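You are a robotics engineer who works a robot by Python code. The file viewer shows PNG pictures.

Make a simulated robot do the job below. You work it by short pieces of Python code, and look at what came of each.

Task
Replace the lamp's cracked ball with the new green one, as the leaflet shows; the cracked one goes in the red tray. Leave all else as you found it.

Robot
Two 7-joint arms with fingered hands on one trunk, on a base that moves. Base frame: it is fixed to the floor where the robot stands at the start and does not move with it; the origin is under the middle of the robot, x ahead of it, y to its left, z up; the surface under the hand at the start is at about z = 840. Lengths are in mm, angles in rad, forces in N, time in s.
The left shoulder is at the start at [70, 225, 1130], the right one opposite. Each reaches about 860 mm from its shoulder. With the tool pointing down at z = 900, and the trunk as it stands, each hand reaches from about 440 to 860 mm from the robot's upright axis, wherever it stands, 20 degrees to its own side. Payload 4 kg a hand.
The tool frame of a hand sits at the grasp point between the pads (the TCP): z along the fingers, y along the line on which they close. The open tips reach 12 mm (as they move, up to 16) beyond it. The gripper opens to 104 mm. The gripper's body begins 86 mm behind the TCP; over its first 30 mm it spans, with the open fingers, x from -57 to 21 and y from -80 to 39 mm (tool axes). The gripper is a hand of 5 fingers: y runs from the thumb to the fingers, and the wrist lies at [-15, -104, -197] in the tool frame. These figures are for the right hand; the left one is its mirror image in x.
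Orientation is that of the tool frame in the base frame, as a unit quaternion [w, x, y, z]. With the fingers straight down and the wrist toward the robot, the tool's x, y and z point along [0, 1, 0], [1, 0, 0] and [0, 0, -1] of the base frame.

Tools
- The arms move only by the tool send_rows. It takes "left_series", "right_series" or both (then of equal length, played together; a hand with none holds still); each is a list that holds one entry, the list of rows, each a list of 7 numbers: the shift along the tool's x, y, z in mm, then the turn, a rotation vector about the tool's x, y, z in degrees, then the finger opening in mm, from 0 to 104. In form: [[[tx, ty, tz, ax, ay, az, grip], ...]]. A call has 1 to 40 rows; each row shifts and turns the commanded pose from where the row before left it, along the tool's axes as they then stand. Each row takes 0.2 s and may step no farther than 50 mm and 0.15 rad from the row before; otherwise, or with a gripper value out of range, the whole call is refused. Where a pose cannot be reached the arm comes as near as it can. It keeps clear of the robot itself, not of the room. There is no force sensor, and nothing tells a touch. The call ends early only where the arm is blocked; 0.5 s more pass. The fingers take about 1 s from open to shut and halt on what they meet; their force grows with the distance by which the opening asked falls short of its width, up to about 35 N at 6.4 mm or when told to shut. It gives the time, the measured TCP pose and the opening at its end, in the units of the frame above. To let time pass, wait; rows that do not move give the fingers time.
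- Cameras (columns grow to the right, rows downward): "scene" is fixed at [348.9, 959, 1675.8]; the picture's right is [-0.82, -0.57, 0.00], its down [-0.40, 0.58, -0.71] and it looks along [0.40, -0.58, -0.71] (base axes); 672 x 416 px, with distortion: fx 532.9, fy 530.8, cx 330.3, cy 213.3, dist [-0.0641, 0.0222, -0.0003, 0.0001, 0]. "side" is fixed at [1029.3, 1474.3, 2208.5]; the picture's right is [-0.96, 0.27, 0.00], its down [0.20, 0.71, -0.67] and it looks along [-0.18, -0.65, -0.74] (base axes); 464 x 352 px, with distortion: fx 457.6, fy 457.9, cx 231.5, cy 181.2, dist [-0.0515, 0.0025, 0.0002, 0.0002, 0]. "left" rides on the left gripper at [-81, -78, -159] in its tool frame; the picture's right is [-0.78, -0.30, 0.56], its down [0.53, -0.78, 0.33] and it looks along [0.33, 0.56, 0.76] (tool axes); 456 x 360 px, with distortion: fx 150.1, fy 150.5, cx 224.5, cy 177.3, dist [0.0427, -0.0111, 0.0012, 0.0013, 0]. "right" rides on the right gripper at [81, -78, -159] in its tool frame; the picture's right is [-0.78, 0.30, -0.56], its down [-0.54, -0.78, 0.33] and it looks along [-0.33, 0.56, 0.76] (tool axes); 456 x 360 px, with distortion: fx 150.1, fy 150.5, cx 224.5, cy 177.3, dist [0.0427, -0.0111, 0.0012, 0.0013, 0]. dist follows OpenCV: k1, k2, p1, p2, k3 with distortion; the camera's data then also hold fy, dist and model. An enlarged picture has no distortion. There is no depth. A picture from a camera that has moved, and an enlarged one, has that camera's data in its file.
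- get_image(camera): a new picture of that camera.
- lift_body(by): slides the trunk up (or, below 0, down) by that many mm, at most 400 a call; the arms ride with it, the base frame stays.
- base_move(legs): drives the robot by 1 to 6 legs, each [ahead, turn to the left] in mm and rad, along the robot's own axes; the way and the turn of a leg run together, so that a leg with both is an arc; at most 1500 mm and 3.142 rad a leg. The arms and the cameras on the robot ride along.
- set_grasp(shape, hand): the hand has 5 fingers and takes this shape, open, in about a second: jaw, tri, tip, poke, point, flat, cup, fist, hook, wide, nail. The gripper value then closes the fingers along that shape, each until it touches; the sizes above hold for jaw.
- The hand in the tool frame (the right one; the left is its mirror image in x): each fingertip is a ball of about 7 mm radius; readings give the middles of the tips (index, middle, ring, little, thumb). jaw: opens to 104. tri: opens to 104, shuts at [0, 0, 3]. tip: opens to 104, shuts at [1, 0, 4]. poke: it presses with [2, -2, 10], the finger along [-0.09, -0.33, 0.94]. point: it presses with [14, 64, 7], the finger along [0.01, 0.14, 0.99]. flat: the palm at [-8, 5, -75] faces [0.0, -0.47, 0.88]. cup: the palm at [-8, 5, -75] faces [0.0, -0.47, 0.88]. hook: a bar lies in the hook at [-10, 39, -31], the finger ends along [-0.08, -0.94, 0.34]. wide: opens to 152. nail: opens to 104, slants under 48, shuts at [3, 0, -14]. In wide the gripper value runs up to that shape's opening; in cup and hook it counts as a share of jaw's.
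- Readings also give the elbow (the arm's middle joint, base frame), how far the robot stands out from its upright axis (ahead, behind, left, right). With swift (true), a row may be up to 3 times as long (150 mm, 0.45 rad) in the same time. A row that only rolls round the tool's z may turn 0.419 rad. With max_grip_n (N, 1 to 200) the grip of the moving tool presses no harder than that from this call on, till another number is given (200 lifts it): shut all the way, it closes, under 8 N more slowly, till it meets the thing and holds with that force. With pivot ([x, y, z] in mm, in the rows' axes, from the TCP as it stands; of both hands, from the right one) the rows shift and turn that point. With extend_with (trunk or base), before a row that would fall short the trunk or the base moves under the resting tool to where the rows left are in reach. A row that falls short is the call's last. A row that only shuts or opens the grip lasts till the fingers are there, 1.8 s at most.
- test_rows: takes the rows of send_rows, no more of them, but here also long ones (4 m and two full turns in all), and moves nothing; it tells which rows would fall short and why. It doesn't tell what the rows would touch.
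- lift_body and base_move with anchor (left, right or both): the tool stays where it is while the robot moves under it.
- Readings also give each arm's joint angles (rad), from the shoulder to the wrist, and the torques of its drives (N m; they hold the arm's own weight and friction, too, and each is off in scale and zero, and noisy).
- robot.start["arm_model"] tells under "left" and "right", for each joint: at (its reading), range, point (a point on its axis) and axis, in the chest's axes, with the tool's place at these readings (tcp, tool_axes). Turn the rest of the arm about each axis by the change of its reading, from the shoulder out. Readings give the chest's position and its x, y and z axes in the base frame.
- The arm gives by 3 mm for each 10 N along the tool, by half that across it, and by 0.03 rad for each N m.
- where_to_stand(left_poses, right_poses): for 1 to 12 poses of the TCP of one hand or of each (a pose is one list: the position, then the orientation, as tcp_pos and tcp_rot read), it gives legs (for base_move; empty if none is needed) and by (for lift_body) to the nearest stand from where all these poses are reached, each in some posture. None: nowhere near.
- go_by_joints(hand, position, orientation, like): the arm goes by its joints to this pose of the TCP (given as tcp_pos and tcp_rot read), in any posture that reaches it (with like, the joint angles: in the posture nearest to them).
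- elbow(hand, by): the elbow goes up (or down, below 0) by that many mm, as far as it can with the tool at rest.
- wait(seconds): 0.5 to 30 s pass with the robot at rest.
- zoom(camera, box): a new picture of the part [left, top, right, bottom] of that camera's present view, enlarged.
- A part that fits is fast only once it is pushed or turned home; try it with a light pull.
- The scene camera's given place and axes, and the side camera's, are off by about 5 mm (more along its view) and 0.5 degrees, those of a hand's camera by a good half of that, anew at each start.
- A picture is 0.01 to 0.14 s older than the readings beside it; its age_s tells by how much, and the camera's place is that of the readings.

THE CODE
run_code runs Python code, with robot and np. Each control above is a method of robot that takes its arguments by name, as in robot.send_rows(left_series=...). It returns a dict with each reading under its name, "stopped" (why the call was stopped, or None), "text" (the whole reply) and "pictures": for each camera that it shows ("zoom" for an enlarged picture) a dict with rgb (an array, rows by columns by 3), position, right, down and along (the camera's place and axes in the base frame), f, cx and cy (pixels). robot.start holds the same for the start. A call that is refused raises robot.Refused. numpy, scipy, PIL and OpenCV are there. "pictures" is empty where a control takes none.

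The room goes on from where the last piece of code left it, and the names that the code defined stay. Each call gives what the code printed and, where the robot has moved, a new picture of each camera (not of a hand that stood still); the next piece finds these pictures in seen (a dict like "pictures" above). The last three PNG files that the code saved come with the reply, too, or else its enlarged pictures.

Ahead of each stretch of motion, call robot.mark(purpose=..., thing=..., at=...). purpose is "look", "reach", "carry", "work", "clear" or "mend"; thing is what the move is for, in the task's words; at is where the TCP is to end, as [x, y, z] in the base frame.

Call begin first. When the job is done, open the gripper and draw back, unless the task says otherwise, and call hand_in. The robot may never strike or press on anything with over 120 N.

Request:
begin()

```text
The code runs in /workdir/runs/start0.
time: 0.0
left_tcp_pos: [459.3, 435.6, 1104.6]
left_tcp_rot: [0.0, 0.708, 0.707, 0.001]
left_opening: 103.7
left_shape: jaw
left_fingertips: [[-6.0, 58.2, 2.4], [11.2, 59.3, 3.4], [28.0, 60.3, 0.0], [43.5, 57.1, -18.7], [-0.2, -59.9, 2.1]]
left_joint angles: [0.862, 1.276, -0.105, 1.913, 1.335, -1.777, 0.365]
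left_joint torques: [7.34, 7.86, 3.54, 0.4, -0.2, 0.54, -0.04]
left_elbow: [156.7, 539.0, 1079.6]
right_tcp_pos: [509.1, -20.0, 1100.4]
right_tcp_rot: [0.001, 0.707, 0.707, 0.0]
right_opening: 103.3
right_shape: jaw
right_fingertips: [[6.1, 57.9, 2.8], [-10.9, 59.1, 4.1], [-27.8, 59.7, -0.2], [-42.8, 57.0, -18.9], [0.0, -59.3, 2.2]]
right_joint angles: [1.717, 0.36, -1.199, 1.845, -1.986, 1.852, -1.805]
right_joint torques: [18.29, -0.93, 7.9, -1.94, -0.78, -0.37, -0.13]
right_elbow: [380.1, -323.4, 1184.6]
trunk travel left (down, up): [-625.0, 315.0]
robot x, y, heading: [0.7, -1.3, 0.003]
stands out: [585.0, 270.0, 613.0, 392.0]
chest position: [-0.1, 0.3, 1130.2]
chest axes: [[1.0, 0.0, -0.0002], [0.0, 1.0, -0.0002], [0.0002, 0.0002, 1.0]]
at 0 s; pictures: scene, right, left, side
```

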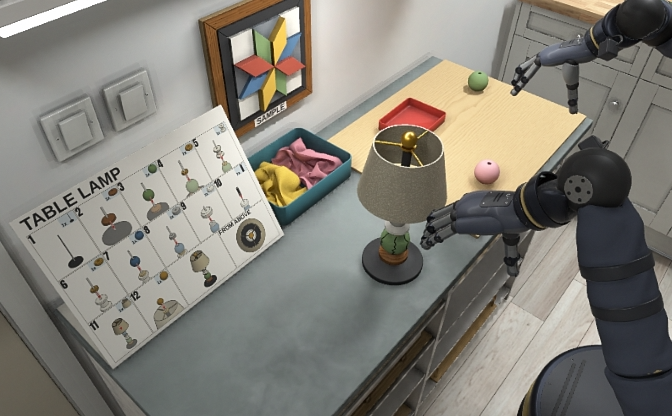

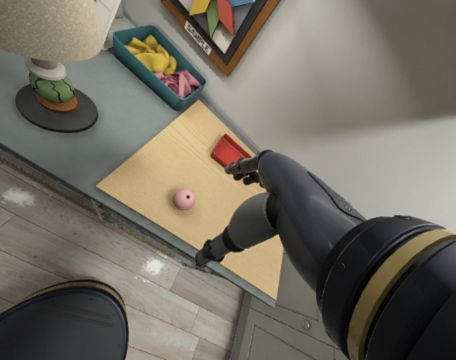

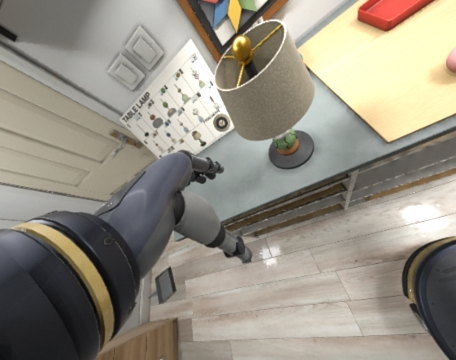

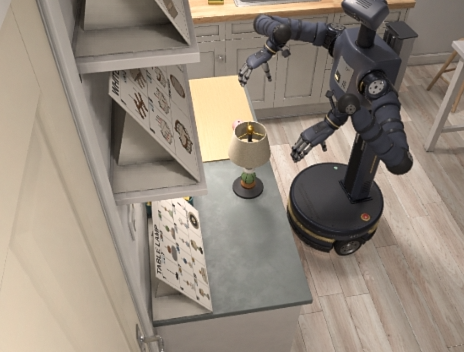

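```python
from PIL import Image
import cv2
def save(p,name):
    Image.fromarray(p['rgb'].astype(np.uint8)).save(name)
z=robot.zoom(camera='scene',box=[0,95,300,375])
print(z['text'])
Z1=z['pictures']['zoom'];print(Z1['rgb'].shape)
z=robot.zoom(camera='scene',box=[330,110,470,295])
Z2=z['pictures']['zoom'];print(Z2['rgb'].shape)
print(robot.start.keys())
print(robot.start['arm_model'])
```

```text
1.44 times; it has an f, cx and cy of its own
(416, 672, 3)
(416, 672, 3)
dict_keys(['stopped', 'text', 'time', 'left_tcp_pos', 'left_tcp_rot', 'left_opening', 'left_shape', 'left_fingertips', 'left_joint angles', 'left_joint torques', 'left_elbow', 'right_tcp_pos', 'right_tcp_rot', 'right_opening', 'right_shape', 'right_fingertips', 'right_joint angles', 'right_joint torques', 'right_elbow', 'trunk travel left (down, up)', 'robot x, y, heading', 'stands out', 'chest position', 'chest axes', 'pictures', 'arm_model'])
{'left': {'at': [0.86237, 1.27618, -0.10542, 1.91236, 1.33535, -1.77587, 0.36477], 'range': [[-1.15192, 2.96706], [-0.40143, 2.56563], [-2.56563, 2.56563], [0.03491, 2.51327], [-2.86234, 2.86234], [-2.00713, 2.00713], [-3.00197, 3.00197]], 'point': [[69.8, 154.8, 0.1], [69.8, 224.8, 0.1], [91.6, 319.5, -18.6], [157.0, 540.0, -48.3], [226.3, 523.2, 23.5], [354.4, 449.5, 173.8], [387.5, 449.5, 129.9]], 'axis': [[0.0, -1.0, -0.0002], [0.6504, -0.0001, 0.7596], [-0.2205, -0.957, 0.1887], [0.6544, -0.2886, -0.6989], [-0.6076, 0.3495, -0.7132], [-0.285, -0.9341, -0.2149], [-0.602, -0.0001, 0.7985]], 'slides': [False, False, False, False, False, False, False], 'tcp': [458.9, 434.5, -23.4], 'tool_axes': [[0.0001, 1.0, 0.0001], [1.0, -0.0001, 0.0003], [0.0003, 0.0001, -1.0]]}, 'right': {'at': [1.71705, 0.35971, -1.19852, 1.84411, -1.98636, 1.85162, -1.80537], 'range': [[-1.15192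, 2.96706], [-0.40143, 2.56563], [-2.56563, 2.56563], [0.03491, 2.51327], [-2.86234, 2.86234], [-2.00713, 2.00713], [-3.00197, 3.00197]], 'point': [[69.8, -155.2, 0.1], [69.8, -225.2, 0.0], [161.5, -260.0, 13.6], [380.8, -323.9, 53.3], [401.2, -233.3, 93.4], [403.6, -36.3, 168.4], [436.7, -36.3, 124.5]], 'axis': [[0.0, -1.0, -0.0002], [0.1459, 0.0002, -0.9893], [0.926, -0.352, 0.1365], [-0.2626, -0.3407, 0.9028], [0.0113, 0.9345, 0.3559], [-0.7767, 0.2323, -0.5854], [0.602, 0.0002, -0.7985]], 'slides': [False, False, False, False, False, False, False], 'tcp': [508.1, -21.2, -28.8], 'tool_axes': [[-0.0002, 1.0, 0.0001], [1.0, 0.0002, 0.0002], [0.0002, 0.0001, -1.0]]}}
at 0 s; pictures: 002_zoom.png, 003_zoom.png
```

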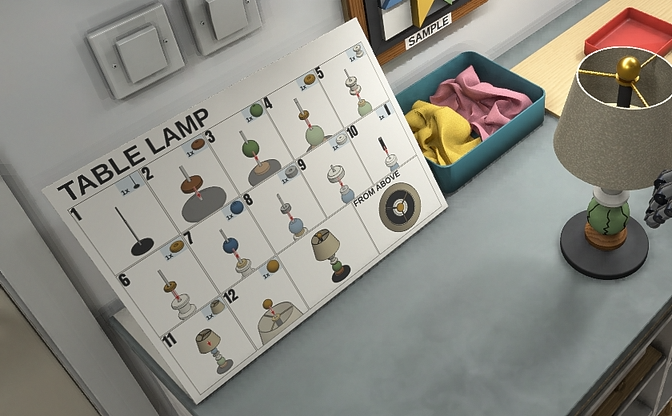

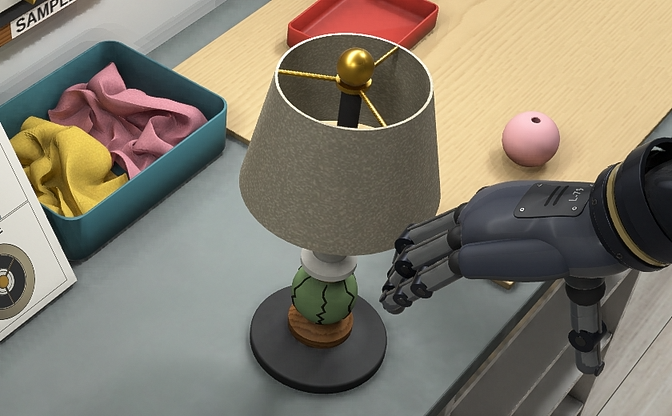

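```python
for b in ([20,185,130,290],[90,150,200,255],[160,110,270,215]):
    z=robot.zoom(camera='scene',box=b)
```

```text
at 0 s; pictures: 004_zoom.png, 005_zoom.png, 006_zoom.png
```

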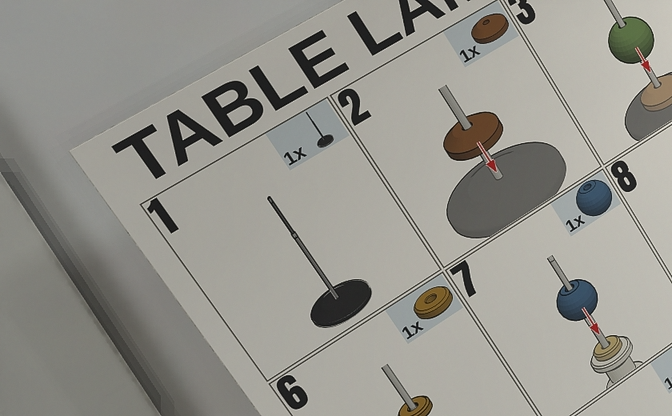

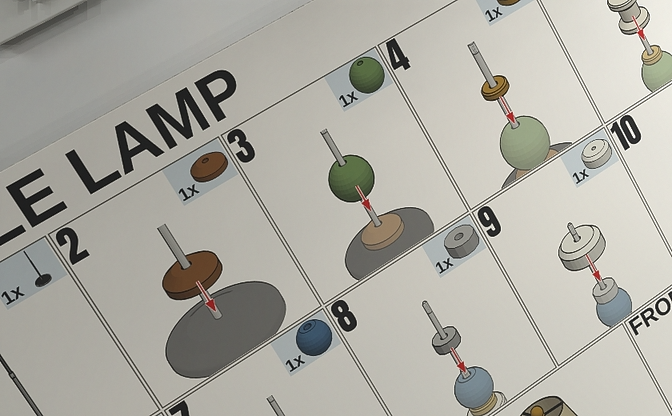

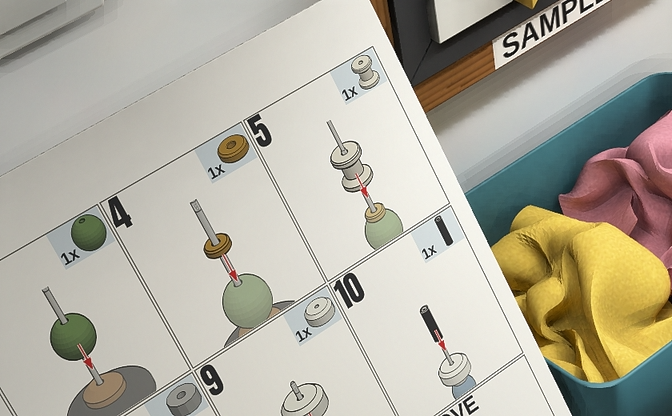

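```python
for b in ([60,255,170,360],[130,220,240,325],[185,165,290,270]):
    z=robot.zoom(camera='scene',box=b)
```

```text
at 0 s; pictures: 007_zoom.png, 008_zoom.png, 009_zoom.png
```

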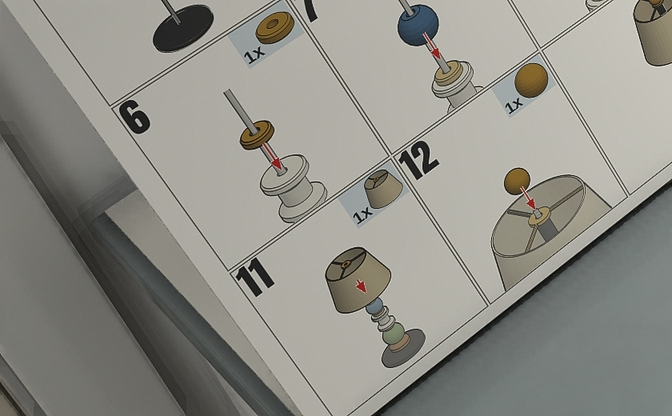

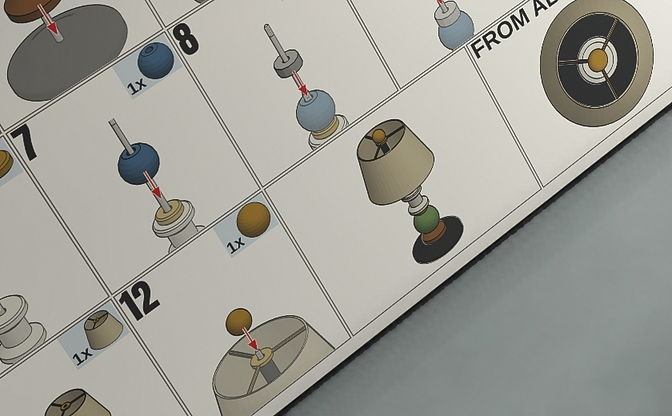

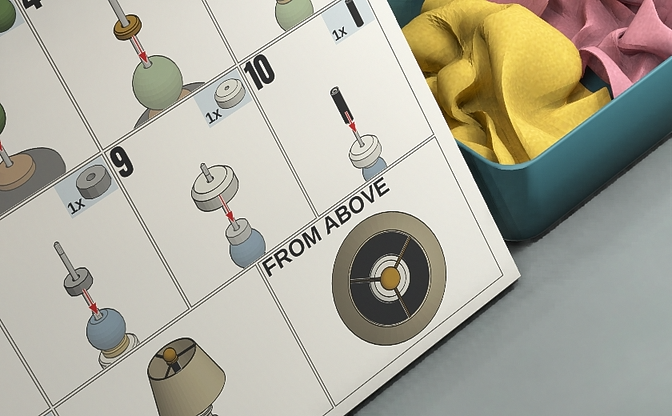

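```python
S=robot.start['pictures']
for k,p in S.items():
    print(k,{a:(b if a!='rgb' else b.shape) for a,b in p.items()})
Z3=robot.zoom(camera='side',box=[205,110,295,205])['pictures']['zoom']
Z4=robot.zoom(camera='right',box=[0,0,150,140])['pictures']['zoom']
Z5=robot.zoom(camera='left',box=[200,10,340,180])['pictures']['zoom']
print({a:(b if a!='rgb' else b.shape) for a,b in Z3.items()})
```

```text
scene {'position': array([ 348.9,  959. , 1675.8]), 'right': array([-0.8225, -0.5688,  0.    ]), 'down': array([-0.4029,  0.5825, -0.706 ]), 'along': array([ 0.4016, -0.5806, -0.7082]), 'f': 532.9, 'cx': 330.3, 'cy': 213.3, 'fy': 530.8, 'dist': array([-0.0641,  0.0222, -0.0003,  0.0001,  0.    ]), 'model': 'radial', 'age_s': 0.076, 'rgb': (416, 672, 3)}
right {'position': array([ 429.8,   59.6, 1260. ]), 'right': array([ 0.298 , -0.7758,  0.5561]), 'down': array([-0.777 , -0.5356, -0.3309]), 'along': array([ 0.5545, -0.3334, -0.7625]), 'f': 150.1, 'cx': 224.5, 'cy': 177.3, 'fy': 150.5, 'dist': array([ 0.0427, -0.0111,  0.0012,  0.0013,  0.    ]), 'model': 'radial', 'age_s': 0.079, 'rgb': (360, 456, 3)}
left {'position': array([ 380.7,  354.4, 1263.9]), 'right': array([-0.2958, -0.7756, -0.5576]), 'down': array([-0.777 ,  0.5349, -0.332 ]), 'along': array([ 0.5557,  0.3351, -0.7609]), 'f': 150.1, 'cx': 224.5, 'cy': 177.3, 'fy': 150.5, 'dist': array([ 0.0427, -0.0111,  0.0012,  0.0013,  0.    ]), 'model': 'radial', 'age_s': 0.103, 'rgb': (360, 456, 3)}
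side {'position': array([1029.3, 1474.3, 2208.5]), 'right': array([-0.9641,  0.2654,  0.    ]), 'down': array([ 0.1961,  0.7123, -0.6739]), 'along': array([-0.1789, -0.6497, -0.7388]), 'f': 457.6, 'cx': 231.5, 'cy': 181.2, 'fy': 457.9, 'dist': array([-0.0515,  0.0025,  0.0002,  0.0002,  0.    ]), 'model': 'radial', 'age_s': 0.11, 'rgb': (352, 464, 3)}
{'position': array([1029.3, 1474.3, 2208.5]), 'right': array([-0.9641,  0.2654,  0.    ]), 'down': array([ 0.1961,  0.7123, -0.6739]), 'along': array([-0.1789, -0.6497, -0.7388]), 'f': 1704.9, 'cx': 162.7, 'cy': 265.6, 'age_s': 0.11, 'rgb': (354, 464, 3)}
at 0 s; pictures: 010_zoom.png, 011_zoom.png, 012_zoom.png
```

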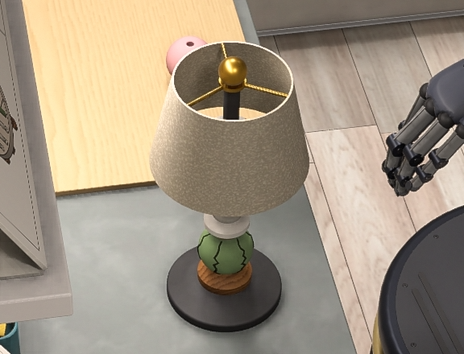

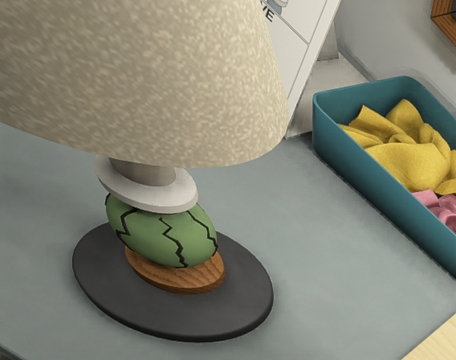

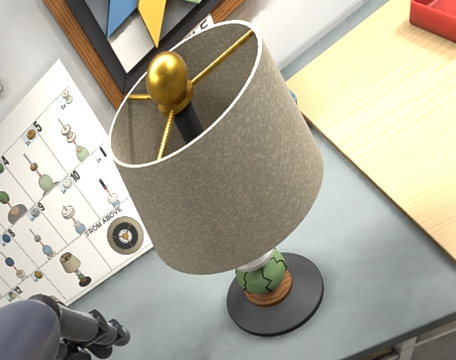

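```python
from scipy.spatial.transform import Rotation as Rot
from scipy.optimize import least_squares
np.set_printoptions(precision=2,suppress=True,linewidth=160)
def camR(p): return np.array([p['right'],p['down'],p['along']],float)
def camK(p): return np.array([[p['f'],0,p['cx']],[0,p.get('fy',p['f']),p['cy']],[0,0,1]],float)
def camD(p): return np.array(p.get('dist',np.zeros(5)),float)
def ray(p,u,v):
    n=cv2.undistortPointsIter(np.array([[[u,v]]],float),camK(p),camD(p),None,None,(3,100,1e-9))[0,0]
    d=camR(p).T@np.array([n[0],n[1],1.]); return np.array(p['position'],float),d/np.linalg.norm(d)
def proj(p,P):
    P=np.atleast_2d(np.array(P,float)); c=(P-p['position'])@camR(p).T
    o,_=cv2.projectPoints(c.reshape(-1,1,3),np.zeros(3),np.zeros(3),camK(p),camD(p)); o=o.reshape(-1,2)
    return o if len(o)>1 else o[0]
def onz(p,u,v,z):
    o,d=ray(p,u,v); return o+d*(z-o[2])/d[2]
def tri(obs):
    A=np.zeros((3,3));b=np.zeros(3);rs=[]
    for p,u,v in obs:
        o,d=ray(p,u,v);M=np.eye(3)-np.outer(d,d);A+=M;b+=M@o;rs.append((o,M))
    X=np.linalg.solve(A,b);return X,np.array([np.linalg.norm(M@(X-o)) for o,M in rs])
def zm(cam,box): return robot.zoom(camera=cam,box=[float(b) for b in box])['pictures']['zoom']
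Za=zm('scene',[360,115,460,180])
Zb=zm('scene',[345,215,445,290])
Zc=zm('scene',[360,50,540,200])
for z in (Za,Zb,Zc): print(z['f'],z['cx'],z['cy'],z['rgb'].shape)
print('finial',tri([(Z2,355,66),(Z3,233,71),(Z5,168,73)]))
print('ball',tri([(Z2,325,294),(Z3,226,248),(Z4,162,230),(Z5,262,272)]))
```

```text
3367.8 -170.1 627.1 (416, 672, 3)
2932.2 -21.4 -9.5 (416, 672, 3)
1449.0 6.3 452.2 (416, 672, 3)
finial (array([ 641.41,  310.32, 1143.97]), array([1.74, 4.06, 2.4 ]))
ball (array([638.61, 313.31, 897.42]), array([2.79, 2.45, 4.51, 2.64]))
at 0 s; pictures: 013_zoom.png, 014_zoom.png, 015_zoom.png
```

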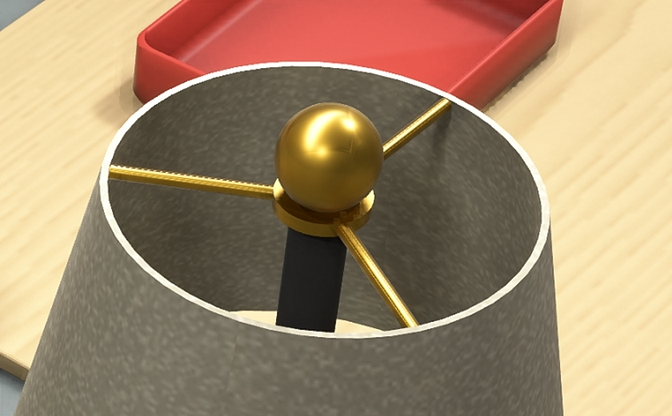

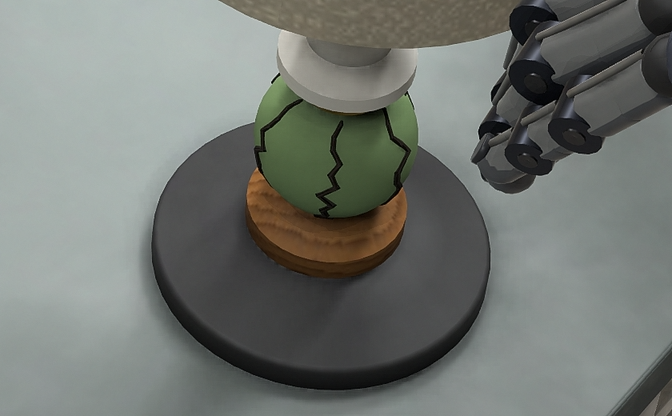

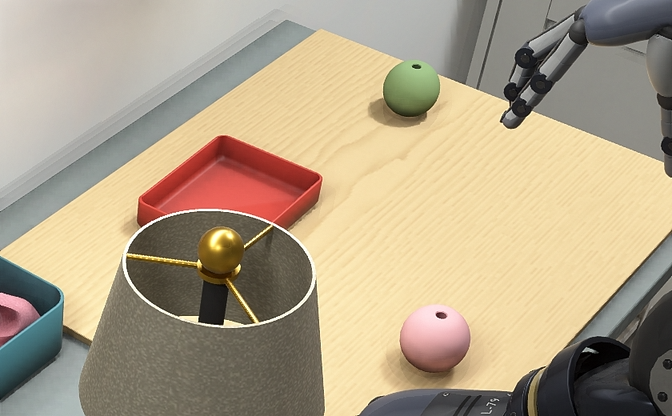

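```python
# rectify leaflet from tiled 6x zooms
sc=S['scene']
def undist_n(p,u,v):
    o,d=ray(p,u,v); c=camR(p)@d; return c[:2]/c[2]
corn=[(10,224),(220,104),(284,236),(115,367)]
src=np.array([undist_n(sc,*c) for c in corn],np.float32)
W,H=2400,1700
Hm=cv2.getPerspectiveTransform(np.array([[0,0],[W,0],[W,H],[0,H]],np.float32),src)
out=np.zeros((H,W,3),np.uint8)
for x0 in range(0,290,95):
    for y0 in range(100,370,58):
        z=zm('scene',[x0,y0,x0+112,y0+69])
        M=camK(z)@Hm
        w=cv2.warpPerspective(z['rgb'].astype(np.uint8),M,(W,H),flags=cv2.INTER_CUBIC|cv2.WARP_INVERSE_MAP)
        m=np.zeros(z['rgb'].shape[:2],np.uint8);m[3:-3,3:-3]=1
        m=cv2.warpPerspective(m,M,(W,H),flags=cv2.INTER_NEAREST|cv2.WARP_INVERSE_MAP)
        out[m>0]=w[m>0]
LEAF=out
Image.fromarray(out[200:1200,:1300]).save('l1.png');Image.fromarray(out[200:1200,1100:]).save('l2.png');Image.fromarray(out[1100:,:]).resize((1600,400)).save('l3.png')
```

```text
at 0 s; pictures: l1.png, l2.png, l3.png
```

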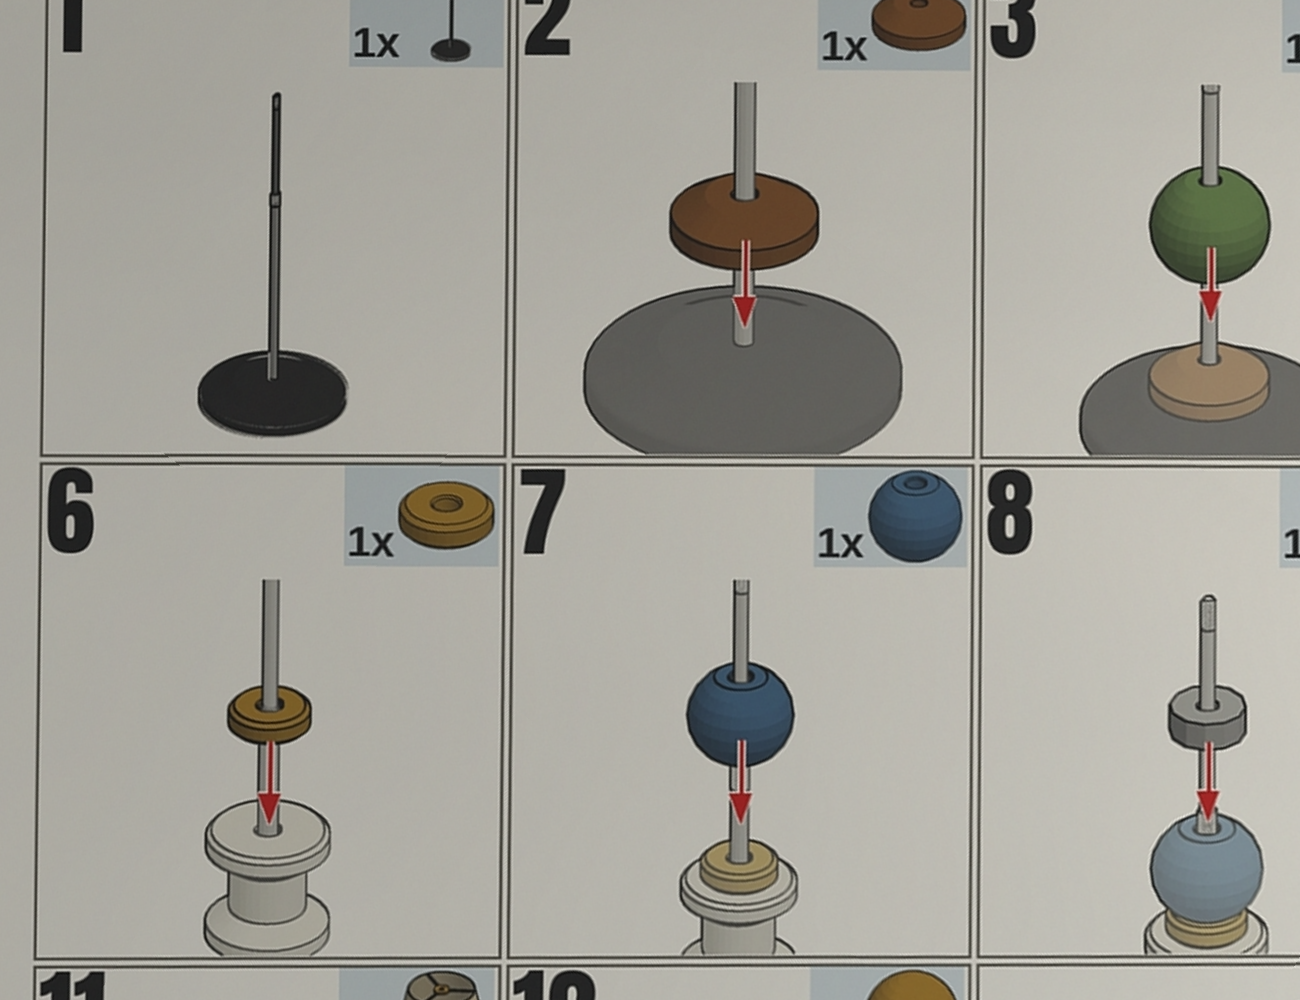

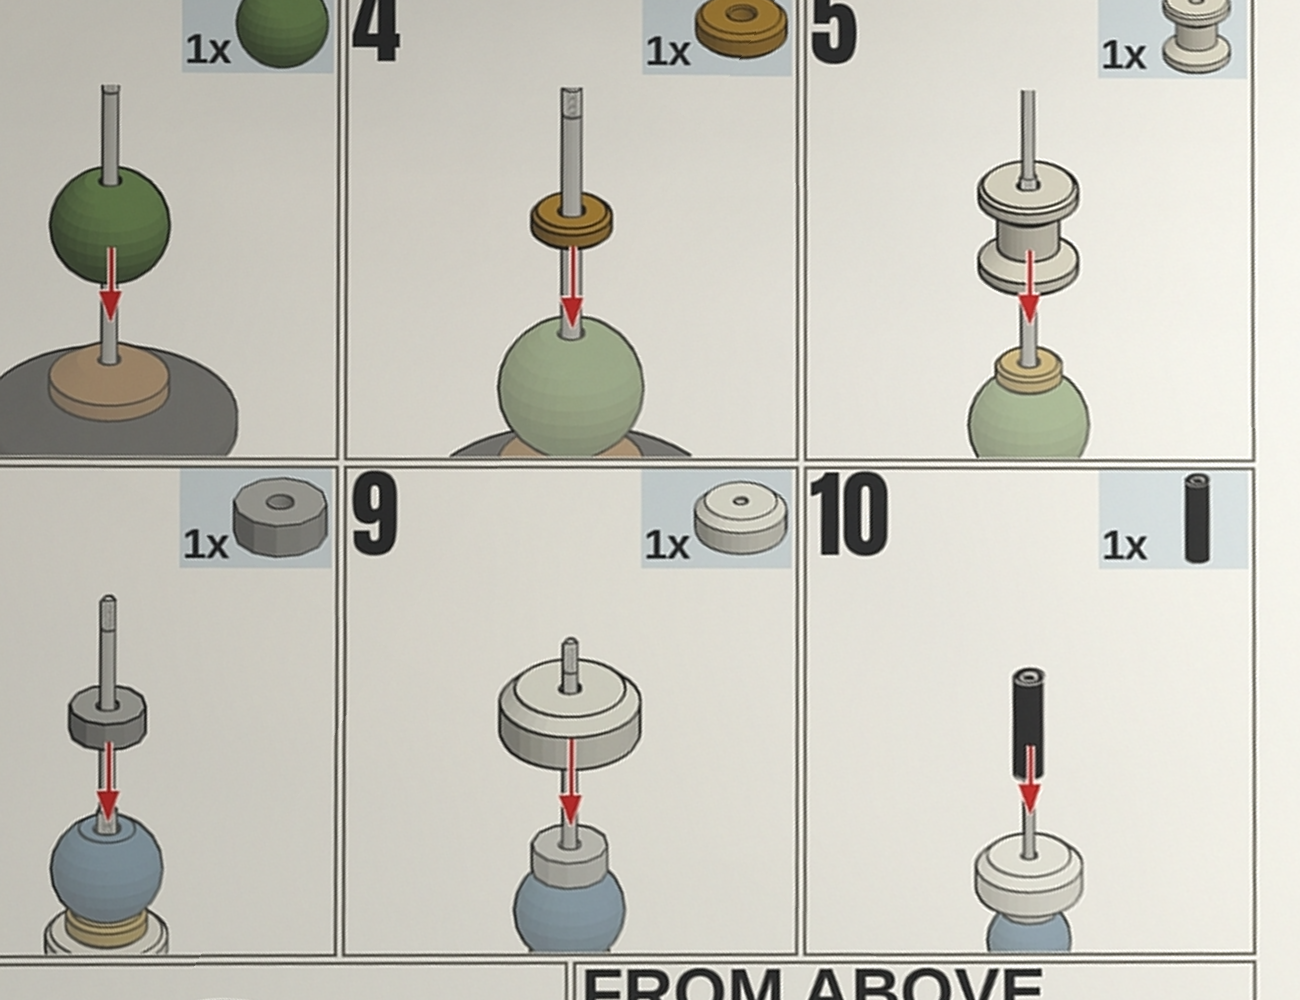

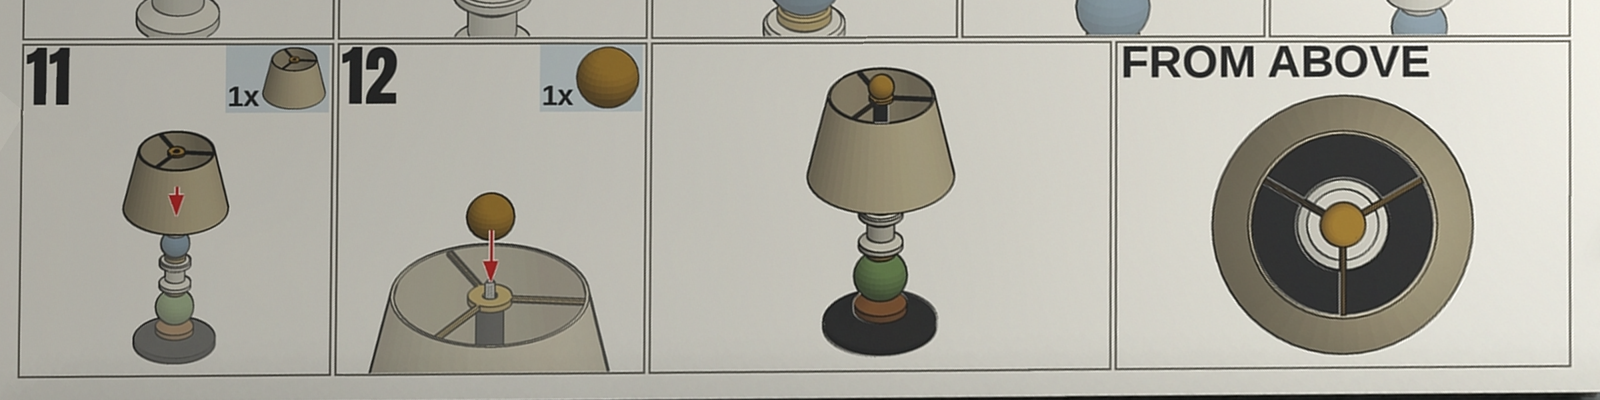

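```python
ST=dict(robot.start)
def q2R(q): return Rot.from_quat([q[1],q[2],q[3],q[0]]).as_matrix()
def R2q(R):
    q=Rot.from_matrix(R).as_quat(); return [q[3],q[0],q[1],q[2]]
def pose(h,st=None):
    st=st or ST; return np.array(st[h+'_tcp_pos'],float),q2R(st[h+'_tcp_rot'])
def tips(h,st=None):
    st=st or ST; p,R=pose(h,st); return p+np.array(st[h+'_fingertips'])@R.T
def draw(p,pts=(),circ=(),sph=(),scale=1,name=None):
    im=cv2.resize(p['rgb'].astype(np.uint8),None,fx=scale,fy=scale,interpolation=cv2.INTER_CUBIC).copy()
    f=lambda uv:tuple(int(round(((c+.5)*scale-.5)*16)) for c in uv)
    for P in pts:
        cv2.circle(im,f(proj(p,P)),32,(255,0,0),-1,cv2.LINE_AA,4)
    t=np.linspace(0,2*np.pi,49)[:-1]
    for C,r in circ:
        for uv in proj(p,np.array(C)+r*np.c_[np.cos(t),np.sin(t),0*t]): cv2.circle(im,f(uv),14,(0,255,255),-1,cv2.LINE_AA,4)
    for C,r in sph:
        d=np.array(C)-p['position'];L=np.linalg.norm(d);d/=L;a=np.cross(d,[0,0,1]);a/=np.linalg.norm(a);b=np.cross(d,a)
        rr=r/np.sqrt(1-(r/L)**2)
        for uv in proj(p,np.array(C)+rr*(np.outer(np.cos(t[::2]),a)+np.outer(np.sin(t[::2]),b))): cv2.circle(im,f(uv),14,(255,0,255),-1,cv2.LINE_AA,4)
    if name: Image.fromarray(im).save(name)
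    return im
def zat(cam,P,k=6,ref=None):
    p=ref or CUR[cam]; h,w=p['rgb'].shape[:2]; u,v=proj(p,P); bw,bh=w/k/2,h/k/2
    u=min(max(u,bw),w-bw);v=min(max(v,bh),h-bh)
    return zm(cam,[u-bw,v-bh,u+bw,v+bh])
CUR=dict(S)
def sheet(ims,name,cols=2):
    H=max(i.shape[0] for i in ims);W=max(i.shape[1] for i in ims);rows=(len(ims)+cols-1)//cols
    o=np.zeros((H*rows,W*cols,3),np.uint8)
    for k,i in enumerate(ims): o[k//cols*H:k//cols*H+i.shape[0],k%cols*W:k%cols*W+i.shape[1]]=i
    Image.fromarray(o).save(name)
ims=[];ZT={}
for cam in ('scene','side'):
    for h in ('left','right'):
        z=zat(cam,pose(h)[0],5 if cam=='scene' else 6);ZT[cam,h]=z
        ims.append(draw(z,sph=[(t,7) for t in tips(h)]))
        print(cam,h,proj(z,tips(h)).round(1).tolist())
sheet(ims,'a.png')
```

```text
scene left [[158.4, 114.9], [128.3, 150.8], [100.5, 176.8], [94.1, 171.5], [532.5, 304.3]]
scene right [[187.8, 178.3], [199.1, 161.8], [214.9, 134.6], [245.5, 81.5], [478.4, 261.9]]
side left [[133.3, 192.2], [141.8, 213.8], [151.2, 229.7], [169.9, 223.7], [325.7, 161.7]]
side right [[153.1, 199.7], [144.3, 187.4], [136.8, 168.4], [134.9, 132.7], [312.8, 167.5]]
at 0 s; pictures: a.png
```

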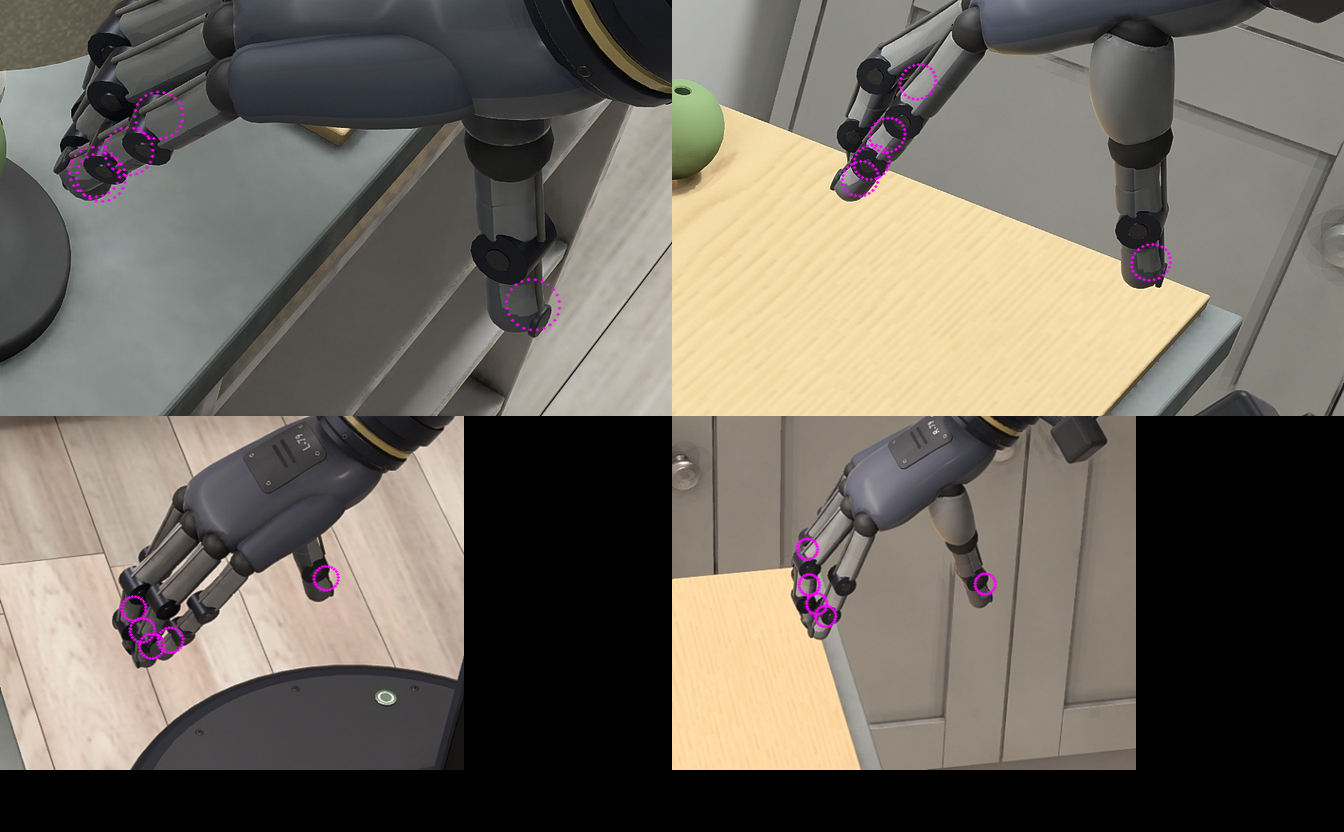

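```python
from scipy.ndimage import map_coordinates, gaussian_filter
def nrm(v): v=np.array(v,float); return v/np.linalg.norm(v)
def rays_cam(p,uv):
    n=cv2.undistortPointsIter(np.array(uv,float).reshape(-1,1,2),camK(p),camD(p),None,None,(3,50,1e-9)).reshape(-1,2)
    d=np.c_[n,np.ones(len(n))]; return d/np.linalg.norm(d,axis=1)[:,None]
def edge_search(p,uv,nv,w,sig=0.9):
    im=p['rgb'].astype(float); im=np.stack([gaussian_filter(im[...,c],sig) for c in range(3)],-1)
    s=np.arange(-w,w+.01,.25); out=[];H,W=im.shape[:2]
    for (u,v),n in zip(uv,nv):
        U=u+s*n[0];V=v+s*n[1]
        if U.min()<1 or V.min()<1 or U.max()>W-2 or V.max()>H-2: out.append((u,v,0));continue
        pr=np.stack([map_coordinates(im[...,c],[V,U],order=1) for c in range(3)],-1)
        g=np.zeros(len(s));g[2:-2]=np.linalg.norm(pr[4:]-pr[:-4],axis=1)
        k=np.argmax(g);lo,hi=max(k-3,0),min(k+4,len(s));ww=np.maximum(g[lo:hi]-.7*g[k],0)+1e-9;sk=(s[lo:hi]*ww).sum()/ww.sum()
        out.append((u+sk*n[0],v+sk*n[1],g[k]))
    return np.array(out)
def fit_sphere(p,u,v,rpx,w=8,arc=None):
    # returns centre pixel, angular radius, inlier points
    d=rays_cam(p,[(u,v)])[0]; al=rpx/p['f']*d[2]
    for it,ww in enumerate((w,max(w/2,3),2.5)):
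        a=nrm(np.cross([0,1,0],d));b=np.cross(d,a);t=np.linspace(0,2*np.pi,121)[:-1]
        if arc is not None: t=np.concatenate([np.radians(np.arange(x,y,2.5)) for x,y in arc])
        def px(al):
            c=np.cos(al)*d+np.sin(al)*(np.outer(np.cos(t),a)+np.outer(np.sin(t),b))
            return cv2.projectPoints(c.reshape(-1,1,3),np.zeros(3),np.zeros(3),camK(p),camD(p))[0].reshape(-1,2)
        uv=px(al);nv=px(al*1.05)-uv;nv/=np.linalg.norm(nv,axis=1)[:,None]
        e=edge_search(p,uv,nv,ww);e=e[e[:,2]>3];r=rays_cam(p,e[:,:2])
        best=None;rng=np.random.default_rng(0)
        for k in range(400):
            i=rng.choice(len(r),3,replace=False)
            try:x=np.linalg.solve(r[i],np.ones(3))
            except: continue
            if np.linalg.norm(x)<=1: continue
            a0=np.arccos(1/np.linalg.norm(x));res=np.abs(np.arccos(np.clip(r@nrm(x),-1,1))-a0)*p['f']
            s=np.maximum(0,1-res/1.2).sum()
            if abs(a0/al-1)<.3 and (best is None or s>best[0]):best=(s,res<1.0)
        inl=best[1];x=np.linalg.lstsq(r[inl],np.ones(inl.sum()),rcond=None)[0];d=nrm(x);al=np.arccos(1/np.linalg.norm(x))
    c=cv2.projectPoints(d.reshape(1,1,3),np.zeros(3),np.zeros(3),camK(p),camD(p))[0].ravel()
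    return dict(uv=c,al=al,pts=e[inl,:2],n=int(inl.sum()),d=d)
def mark_pts(p,pts,col=(255,0,255),im=None):
    im=p['rgb'].astype(np.uint8).copy() if im is None else im
    for u,v in np.atleast_2d(pts): cv2.circle(im,(int(u*16),int(v*16)),14,col,-1,cv2.LINE_AA,4)
    return im
print('pink',onz(Zc,435,339,874),'green',onz(Zc,411,88,874))
guess={'fin':([641.4,310.3,1144],14),'crack':([638.6,313.3,897.4],28),'pink':(onz(Zc,435,339,874),28),'green':(onz(Zc,411,88,874),28)}
vis={'fin':['scene','side','left'],'crack':['scene','side','left','right'],'pink':['scene','side','right'],'green':['scene']}
OBS=[];ims=[]
for n,(C,r) in guess.items():
    for cam in vis[n]:
        z=zat(cam,C,6);u,v=proj(z,C);c=camR(z)@(np.array(C)-z['position'])
        f=fit_sphere(z,u,v,r*z['f']/c[2],w=14)
        L=np.linalg.norm(c);print(n,cam,f['uv'],(u,v),f['n'],'r',L*np.sin(f['al']))
        OBS.append(dict(cam=cam,pic=z,uv=f['uv'],id=n,al=f['al'],sig=1.0))
        ims.append(mark_pts(z,np.vstack([f['pts'],f['uv']])))
sheet(ims,'a.png',3)
```

```text
pink [581.85 -16.34 874.  ] green [ 761.54 -379.28  874.  ]
fin scene [336.18 204.09] (np.float64(334.6627921192662), np.float64(209.11799045663082)) 102 r 13.990107702950791
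fin side [233.65 174.93] (np.float64(231.75196169842468), np.float64(177.49912548779355)) 99 r 6.6962057156679435
fin left [226.29 182.33] (np.float64(227.22100479480432), np.float64(177.44096432580932)) 114 r 14.137715703184854
crack scene [328.1  191.27] (np.float64(334.8951083195389), np.float64(207.3072867868692)) 64 r 29.026040995924593
crack side [228.11 177.  ] (np.float64(231.54904872000702), np.float64(177.4654534001808)) 77 r 29.06059032800644
crack left [230.57 171.79] (np.float64(230.05776909934653), np.float64(179.68599417201654)) 73 r 29.04161515212405
crack right [217.89 169.89] (np.float64(229.93639169871176), np.float64(180.70503191448006)) 86 r 29.43016188257158
pink scene [332.51 207.73] (np.float64(333.2343350629005), np.float64(208.83400027975762)) 111 r 28.828054297595113
pink side [227.31 184.32] (np.float64(231.87195718031757), np.float64(177.24079021760548)) 78 r 28.931338750979762
pink right [232.56 198.94] (np.float64(226.81317922801793), np.float64(180.18603679991372)) 112 r 28.97330082409633
green scene [333.86 210.65] (np.float64(333.3917043875359), np.float64(209.86389261071827)) 118 r 28.8144258476151
at 0 s; pictures: none, as the robot has not moved
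```

View /workdir/runs/start0/a.png

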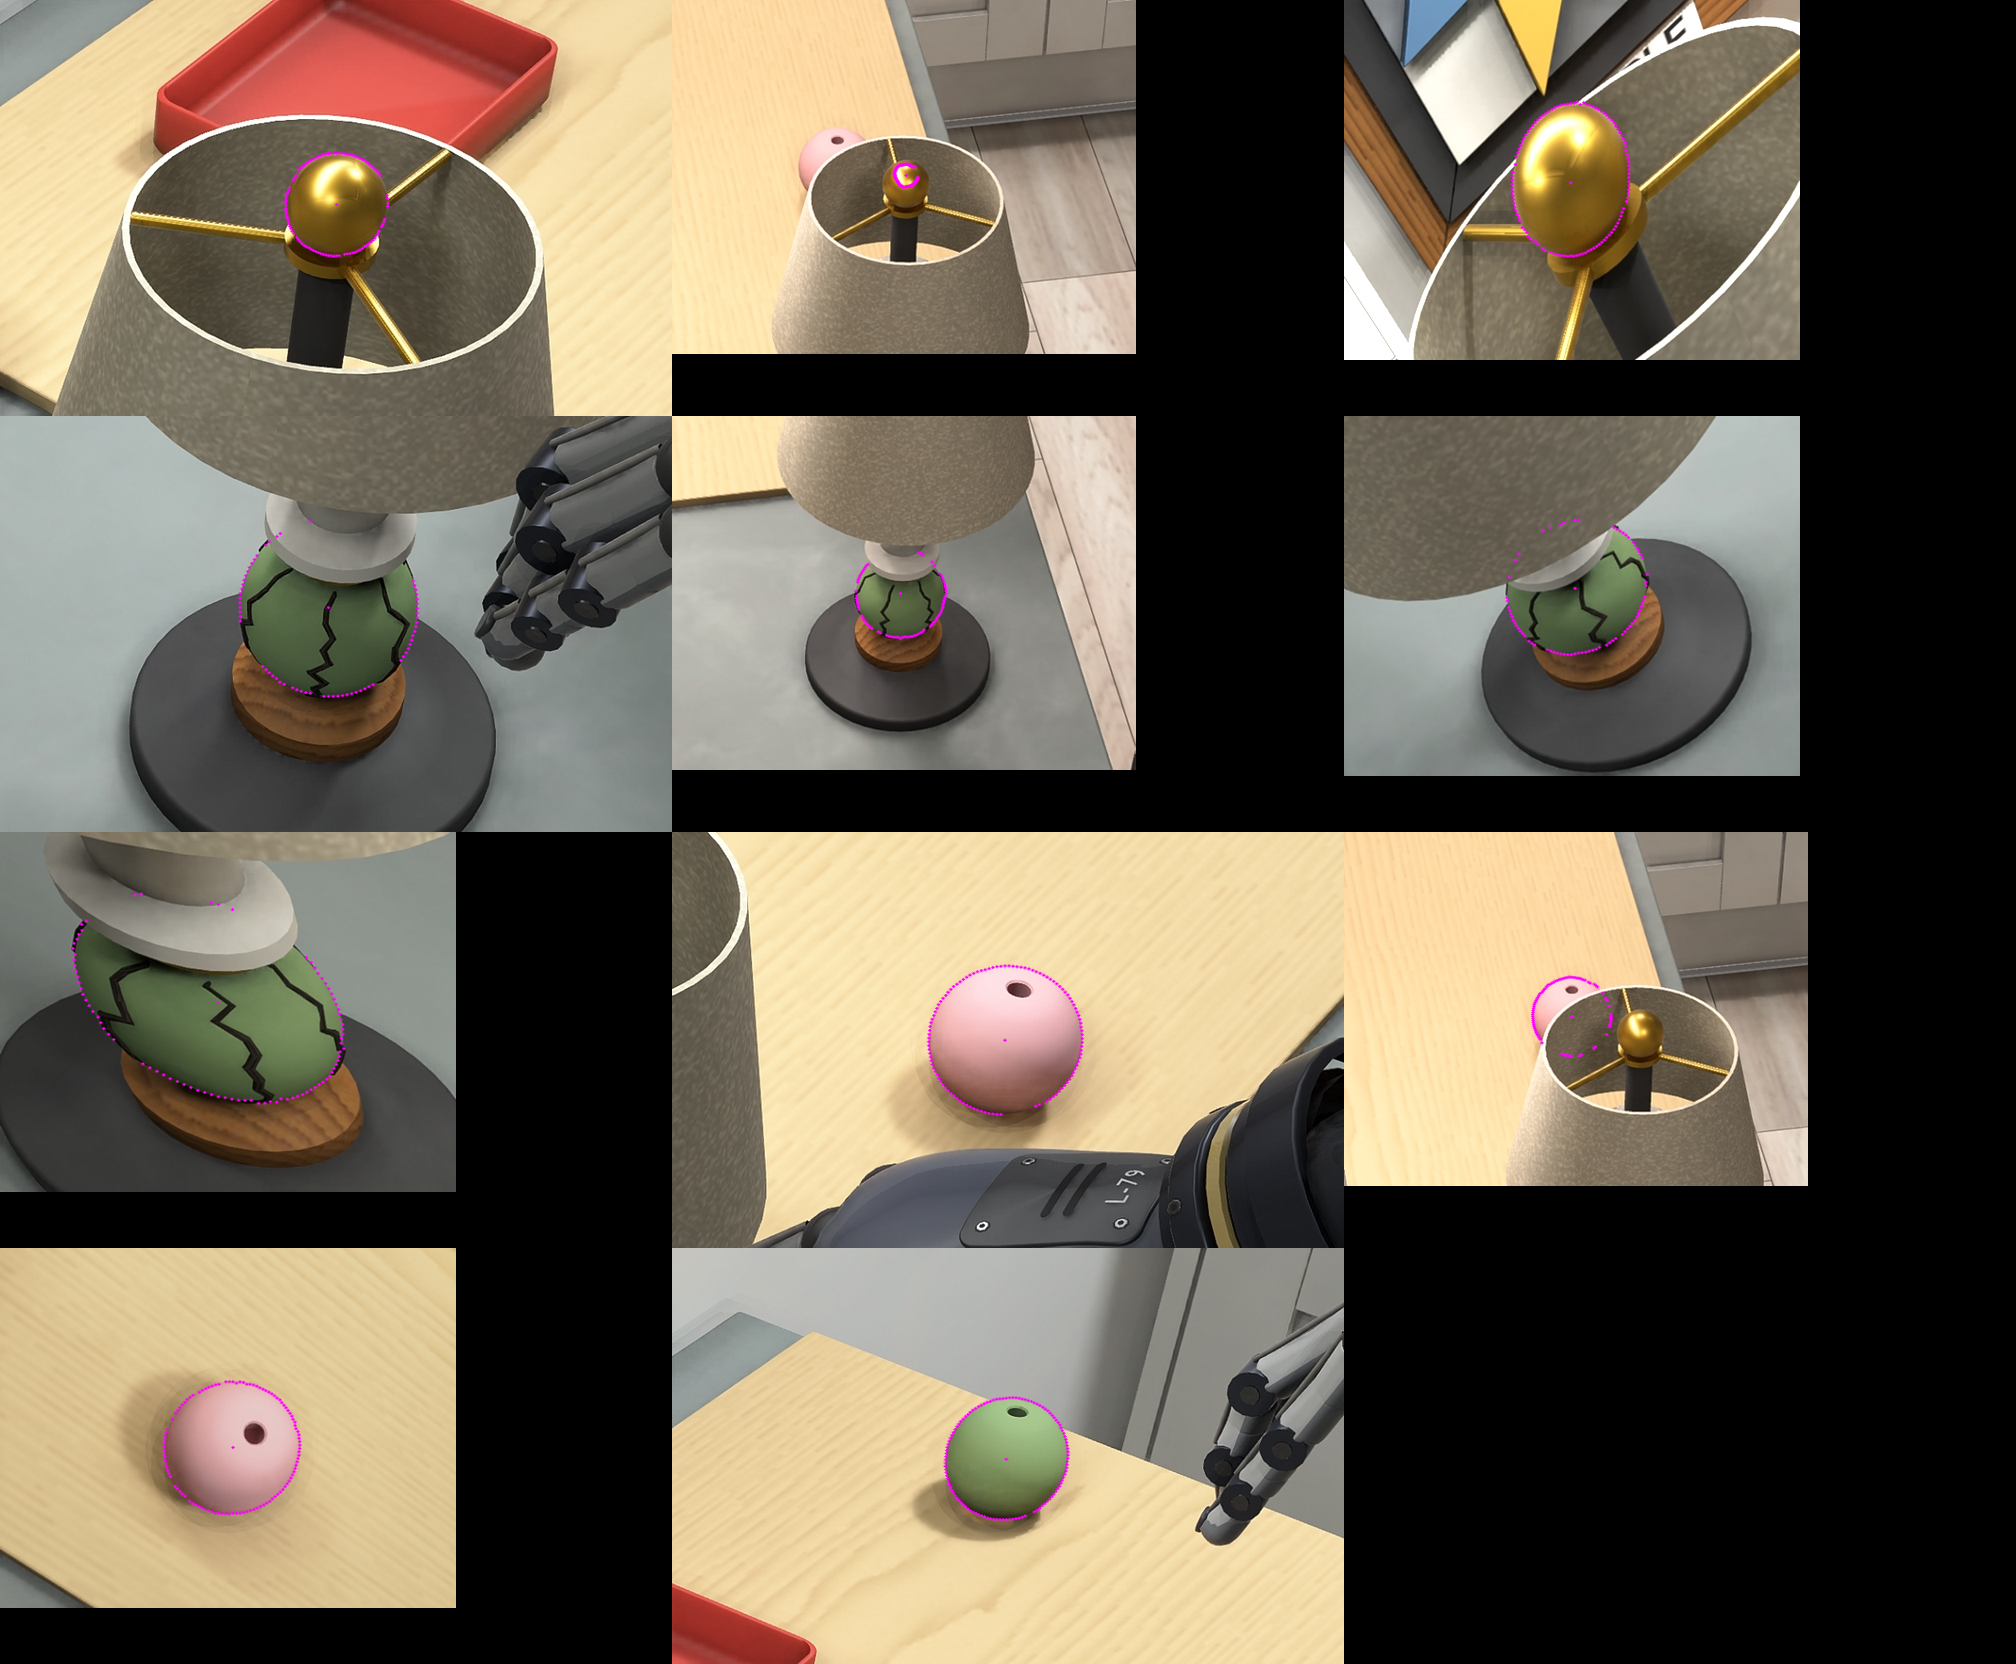

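```python
o=[o for o in OBS if o['id']=='fin' and o['cam']=='side'][0]
f=fit_sphere(o['pic'],233.5,177,23,w=3);o['uv']=f['uv'];o['al']=f['al'];print(f['uv'],f['al'],f['n'])
OBS=[o for o in OBS if not(o['id']=='pink' and o['cam']=='side')]
cg={'c1':onz(S['right'],96,186,846),'c2':onz(S['right'],276,306,846),'c3':onz(S['scene'],442,60,846),'c4':onz(S['right'],199,99,846)}
print(cg)
ims=[];ZC={}
def grid(im,step=50):
    im=im.copy()
    for x in range(0,im.shape[1],step): cv2.line(im,(x,0),(x,6),(255,0,0),1); cv2.putText(im,str(x),(x+1,16),0,.35,(255,0,0),1)
    for y in range(step,im.shape[0],step): cv2.line(im,(0,y),(6,y),(255,0,0),1); cv2.putText(im,str(y),(8,y+4),0,.35,(255,0,0),1)
    return im
for n,cam in [('c1','scene'),('c1','right'),('c1','left'),('c2','scene'),('c2','right'),('c2','side'),('c4','right'),('c4','left'),('c4','scene')]:
    z=zat(cam,cg[n],6);ZC[n,cam]=z;u,v=proj(z,cg[n]);u=int(u);v=int(v)
    im=np.pad(z['rgb'],((60,60),(60,60),(0,0)))[v:v+120,u:u+120].astype(np.uint8)
    print(n,cam,'origin',u-60,v-60)
    ims.append(cv2.resize(im,None,fx=4,fy=4,interpolation=cv2.INTER_CUBIC))
sheet(ims,'b.png',3)
ims=[]
for h in ('left','right'):
    z=zat(h,pose(h)[0],3);ZT[h,h]=z;ims.append(draw(z,sph=[(t,7) for t in tips(h)],scale=2))
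sheet(ims,'c.png',2)
```

```text
[233.07 183.41] 0.008481803929562333 116
{'c1': array([516.6 , 154.87, 846.  ]), 'c2': array([ 434.18, -443.33,  846.  ]), 'c3': array([ 918.53, -477.39,  846.  ]), 'c4': array([976.11, 103.98, 846.  ])}
c1 scene origin 273 147
c1 right origin 165 119
c1 left origin 168 121
c2 scene origin 272 149
c2 right origin 167 122
c2 side origin 171 117
c4 right origin 167 117
c4 left origin 168 117
c4 scene origin 276 148
at 0 s; pictures: b.png, c.png
```

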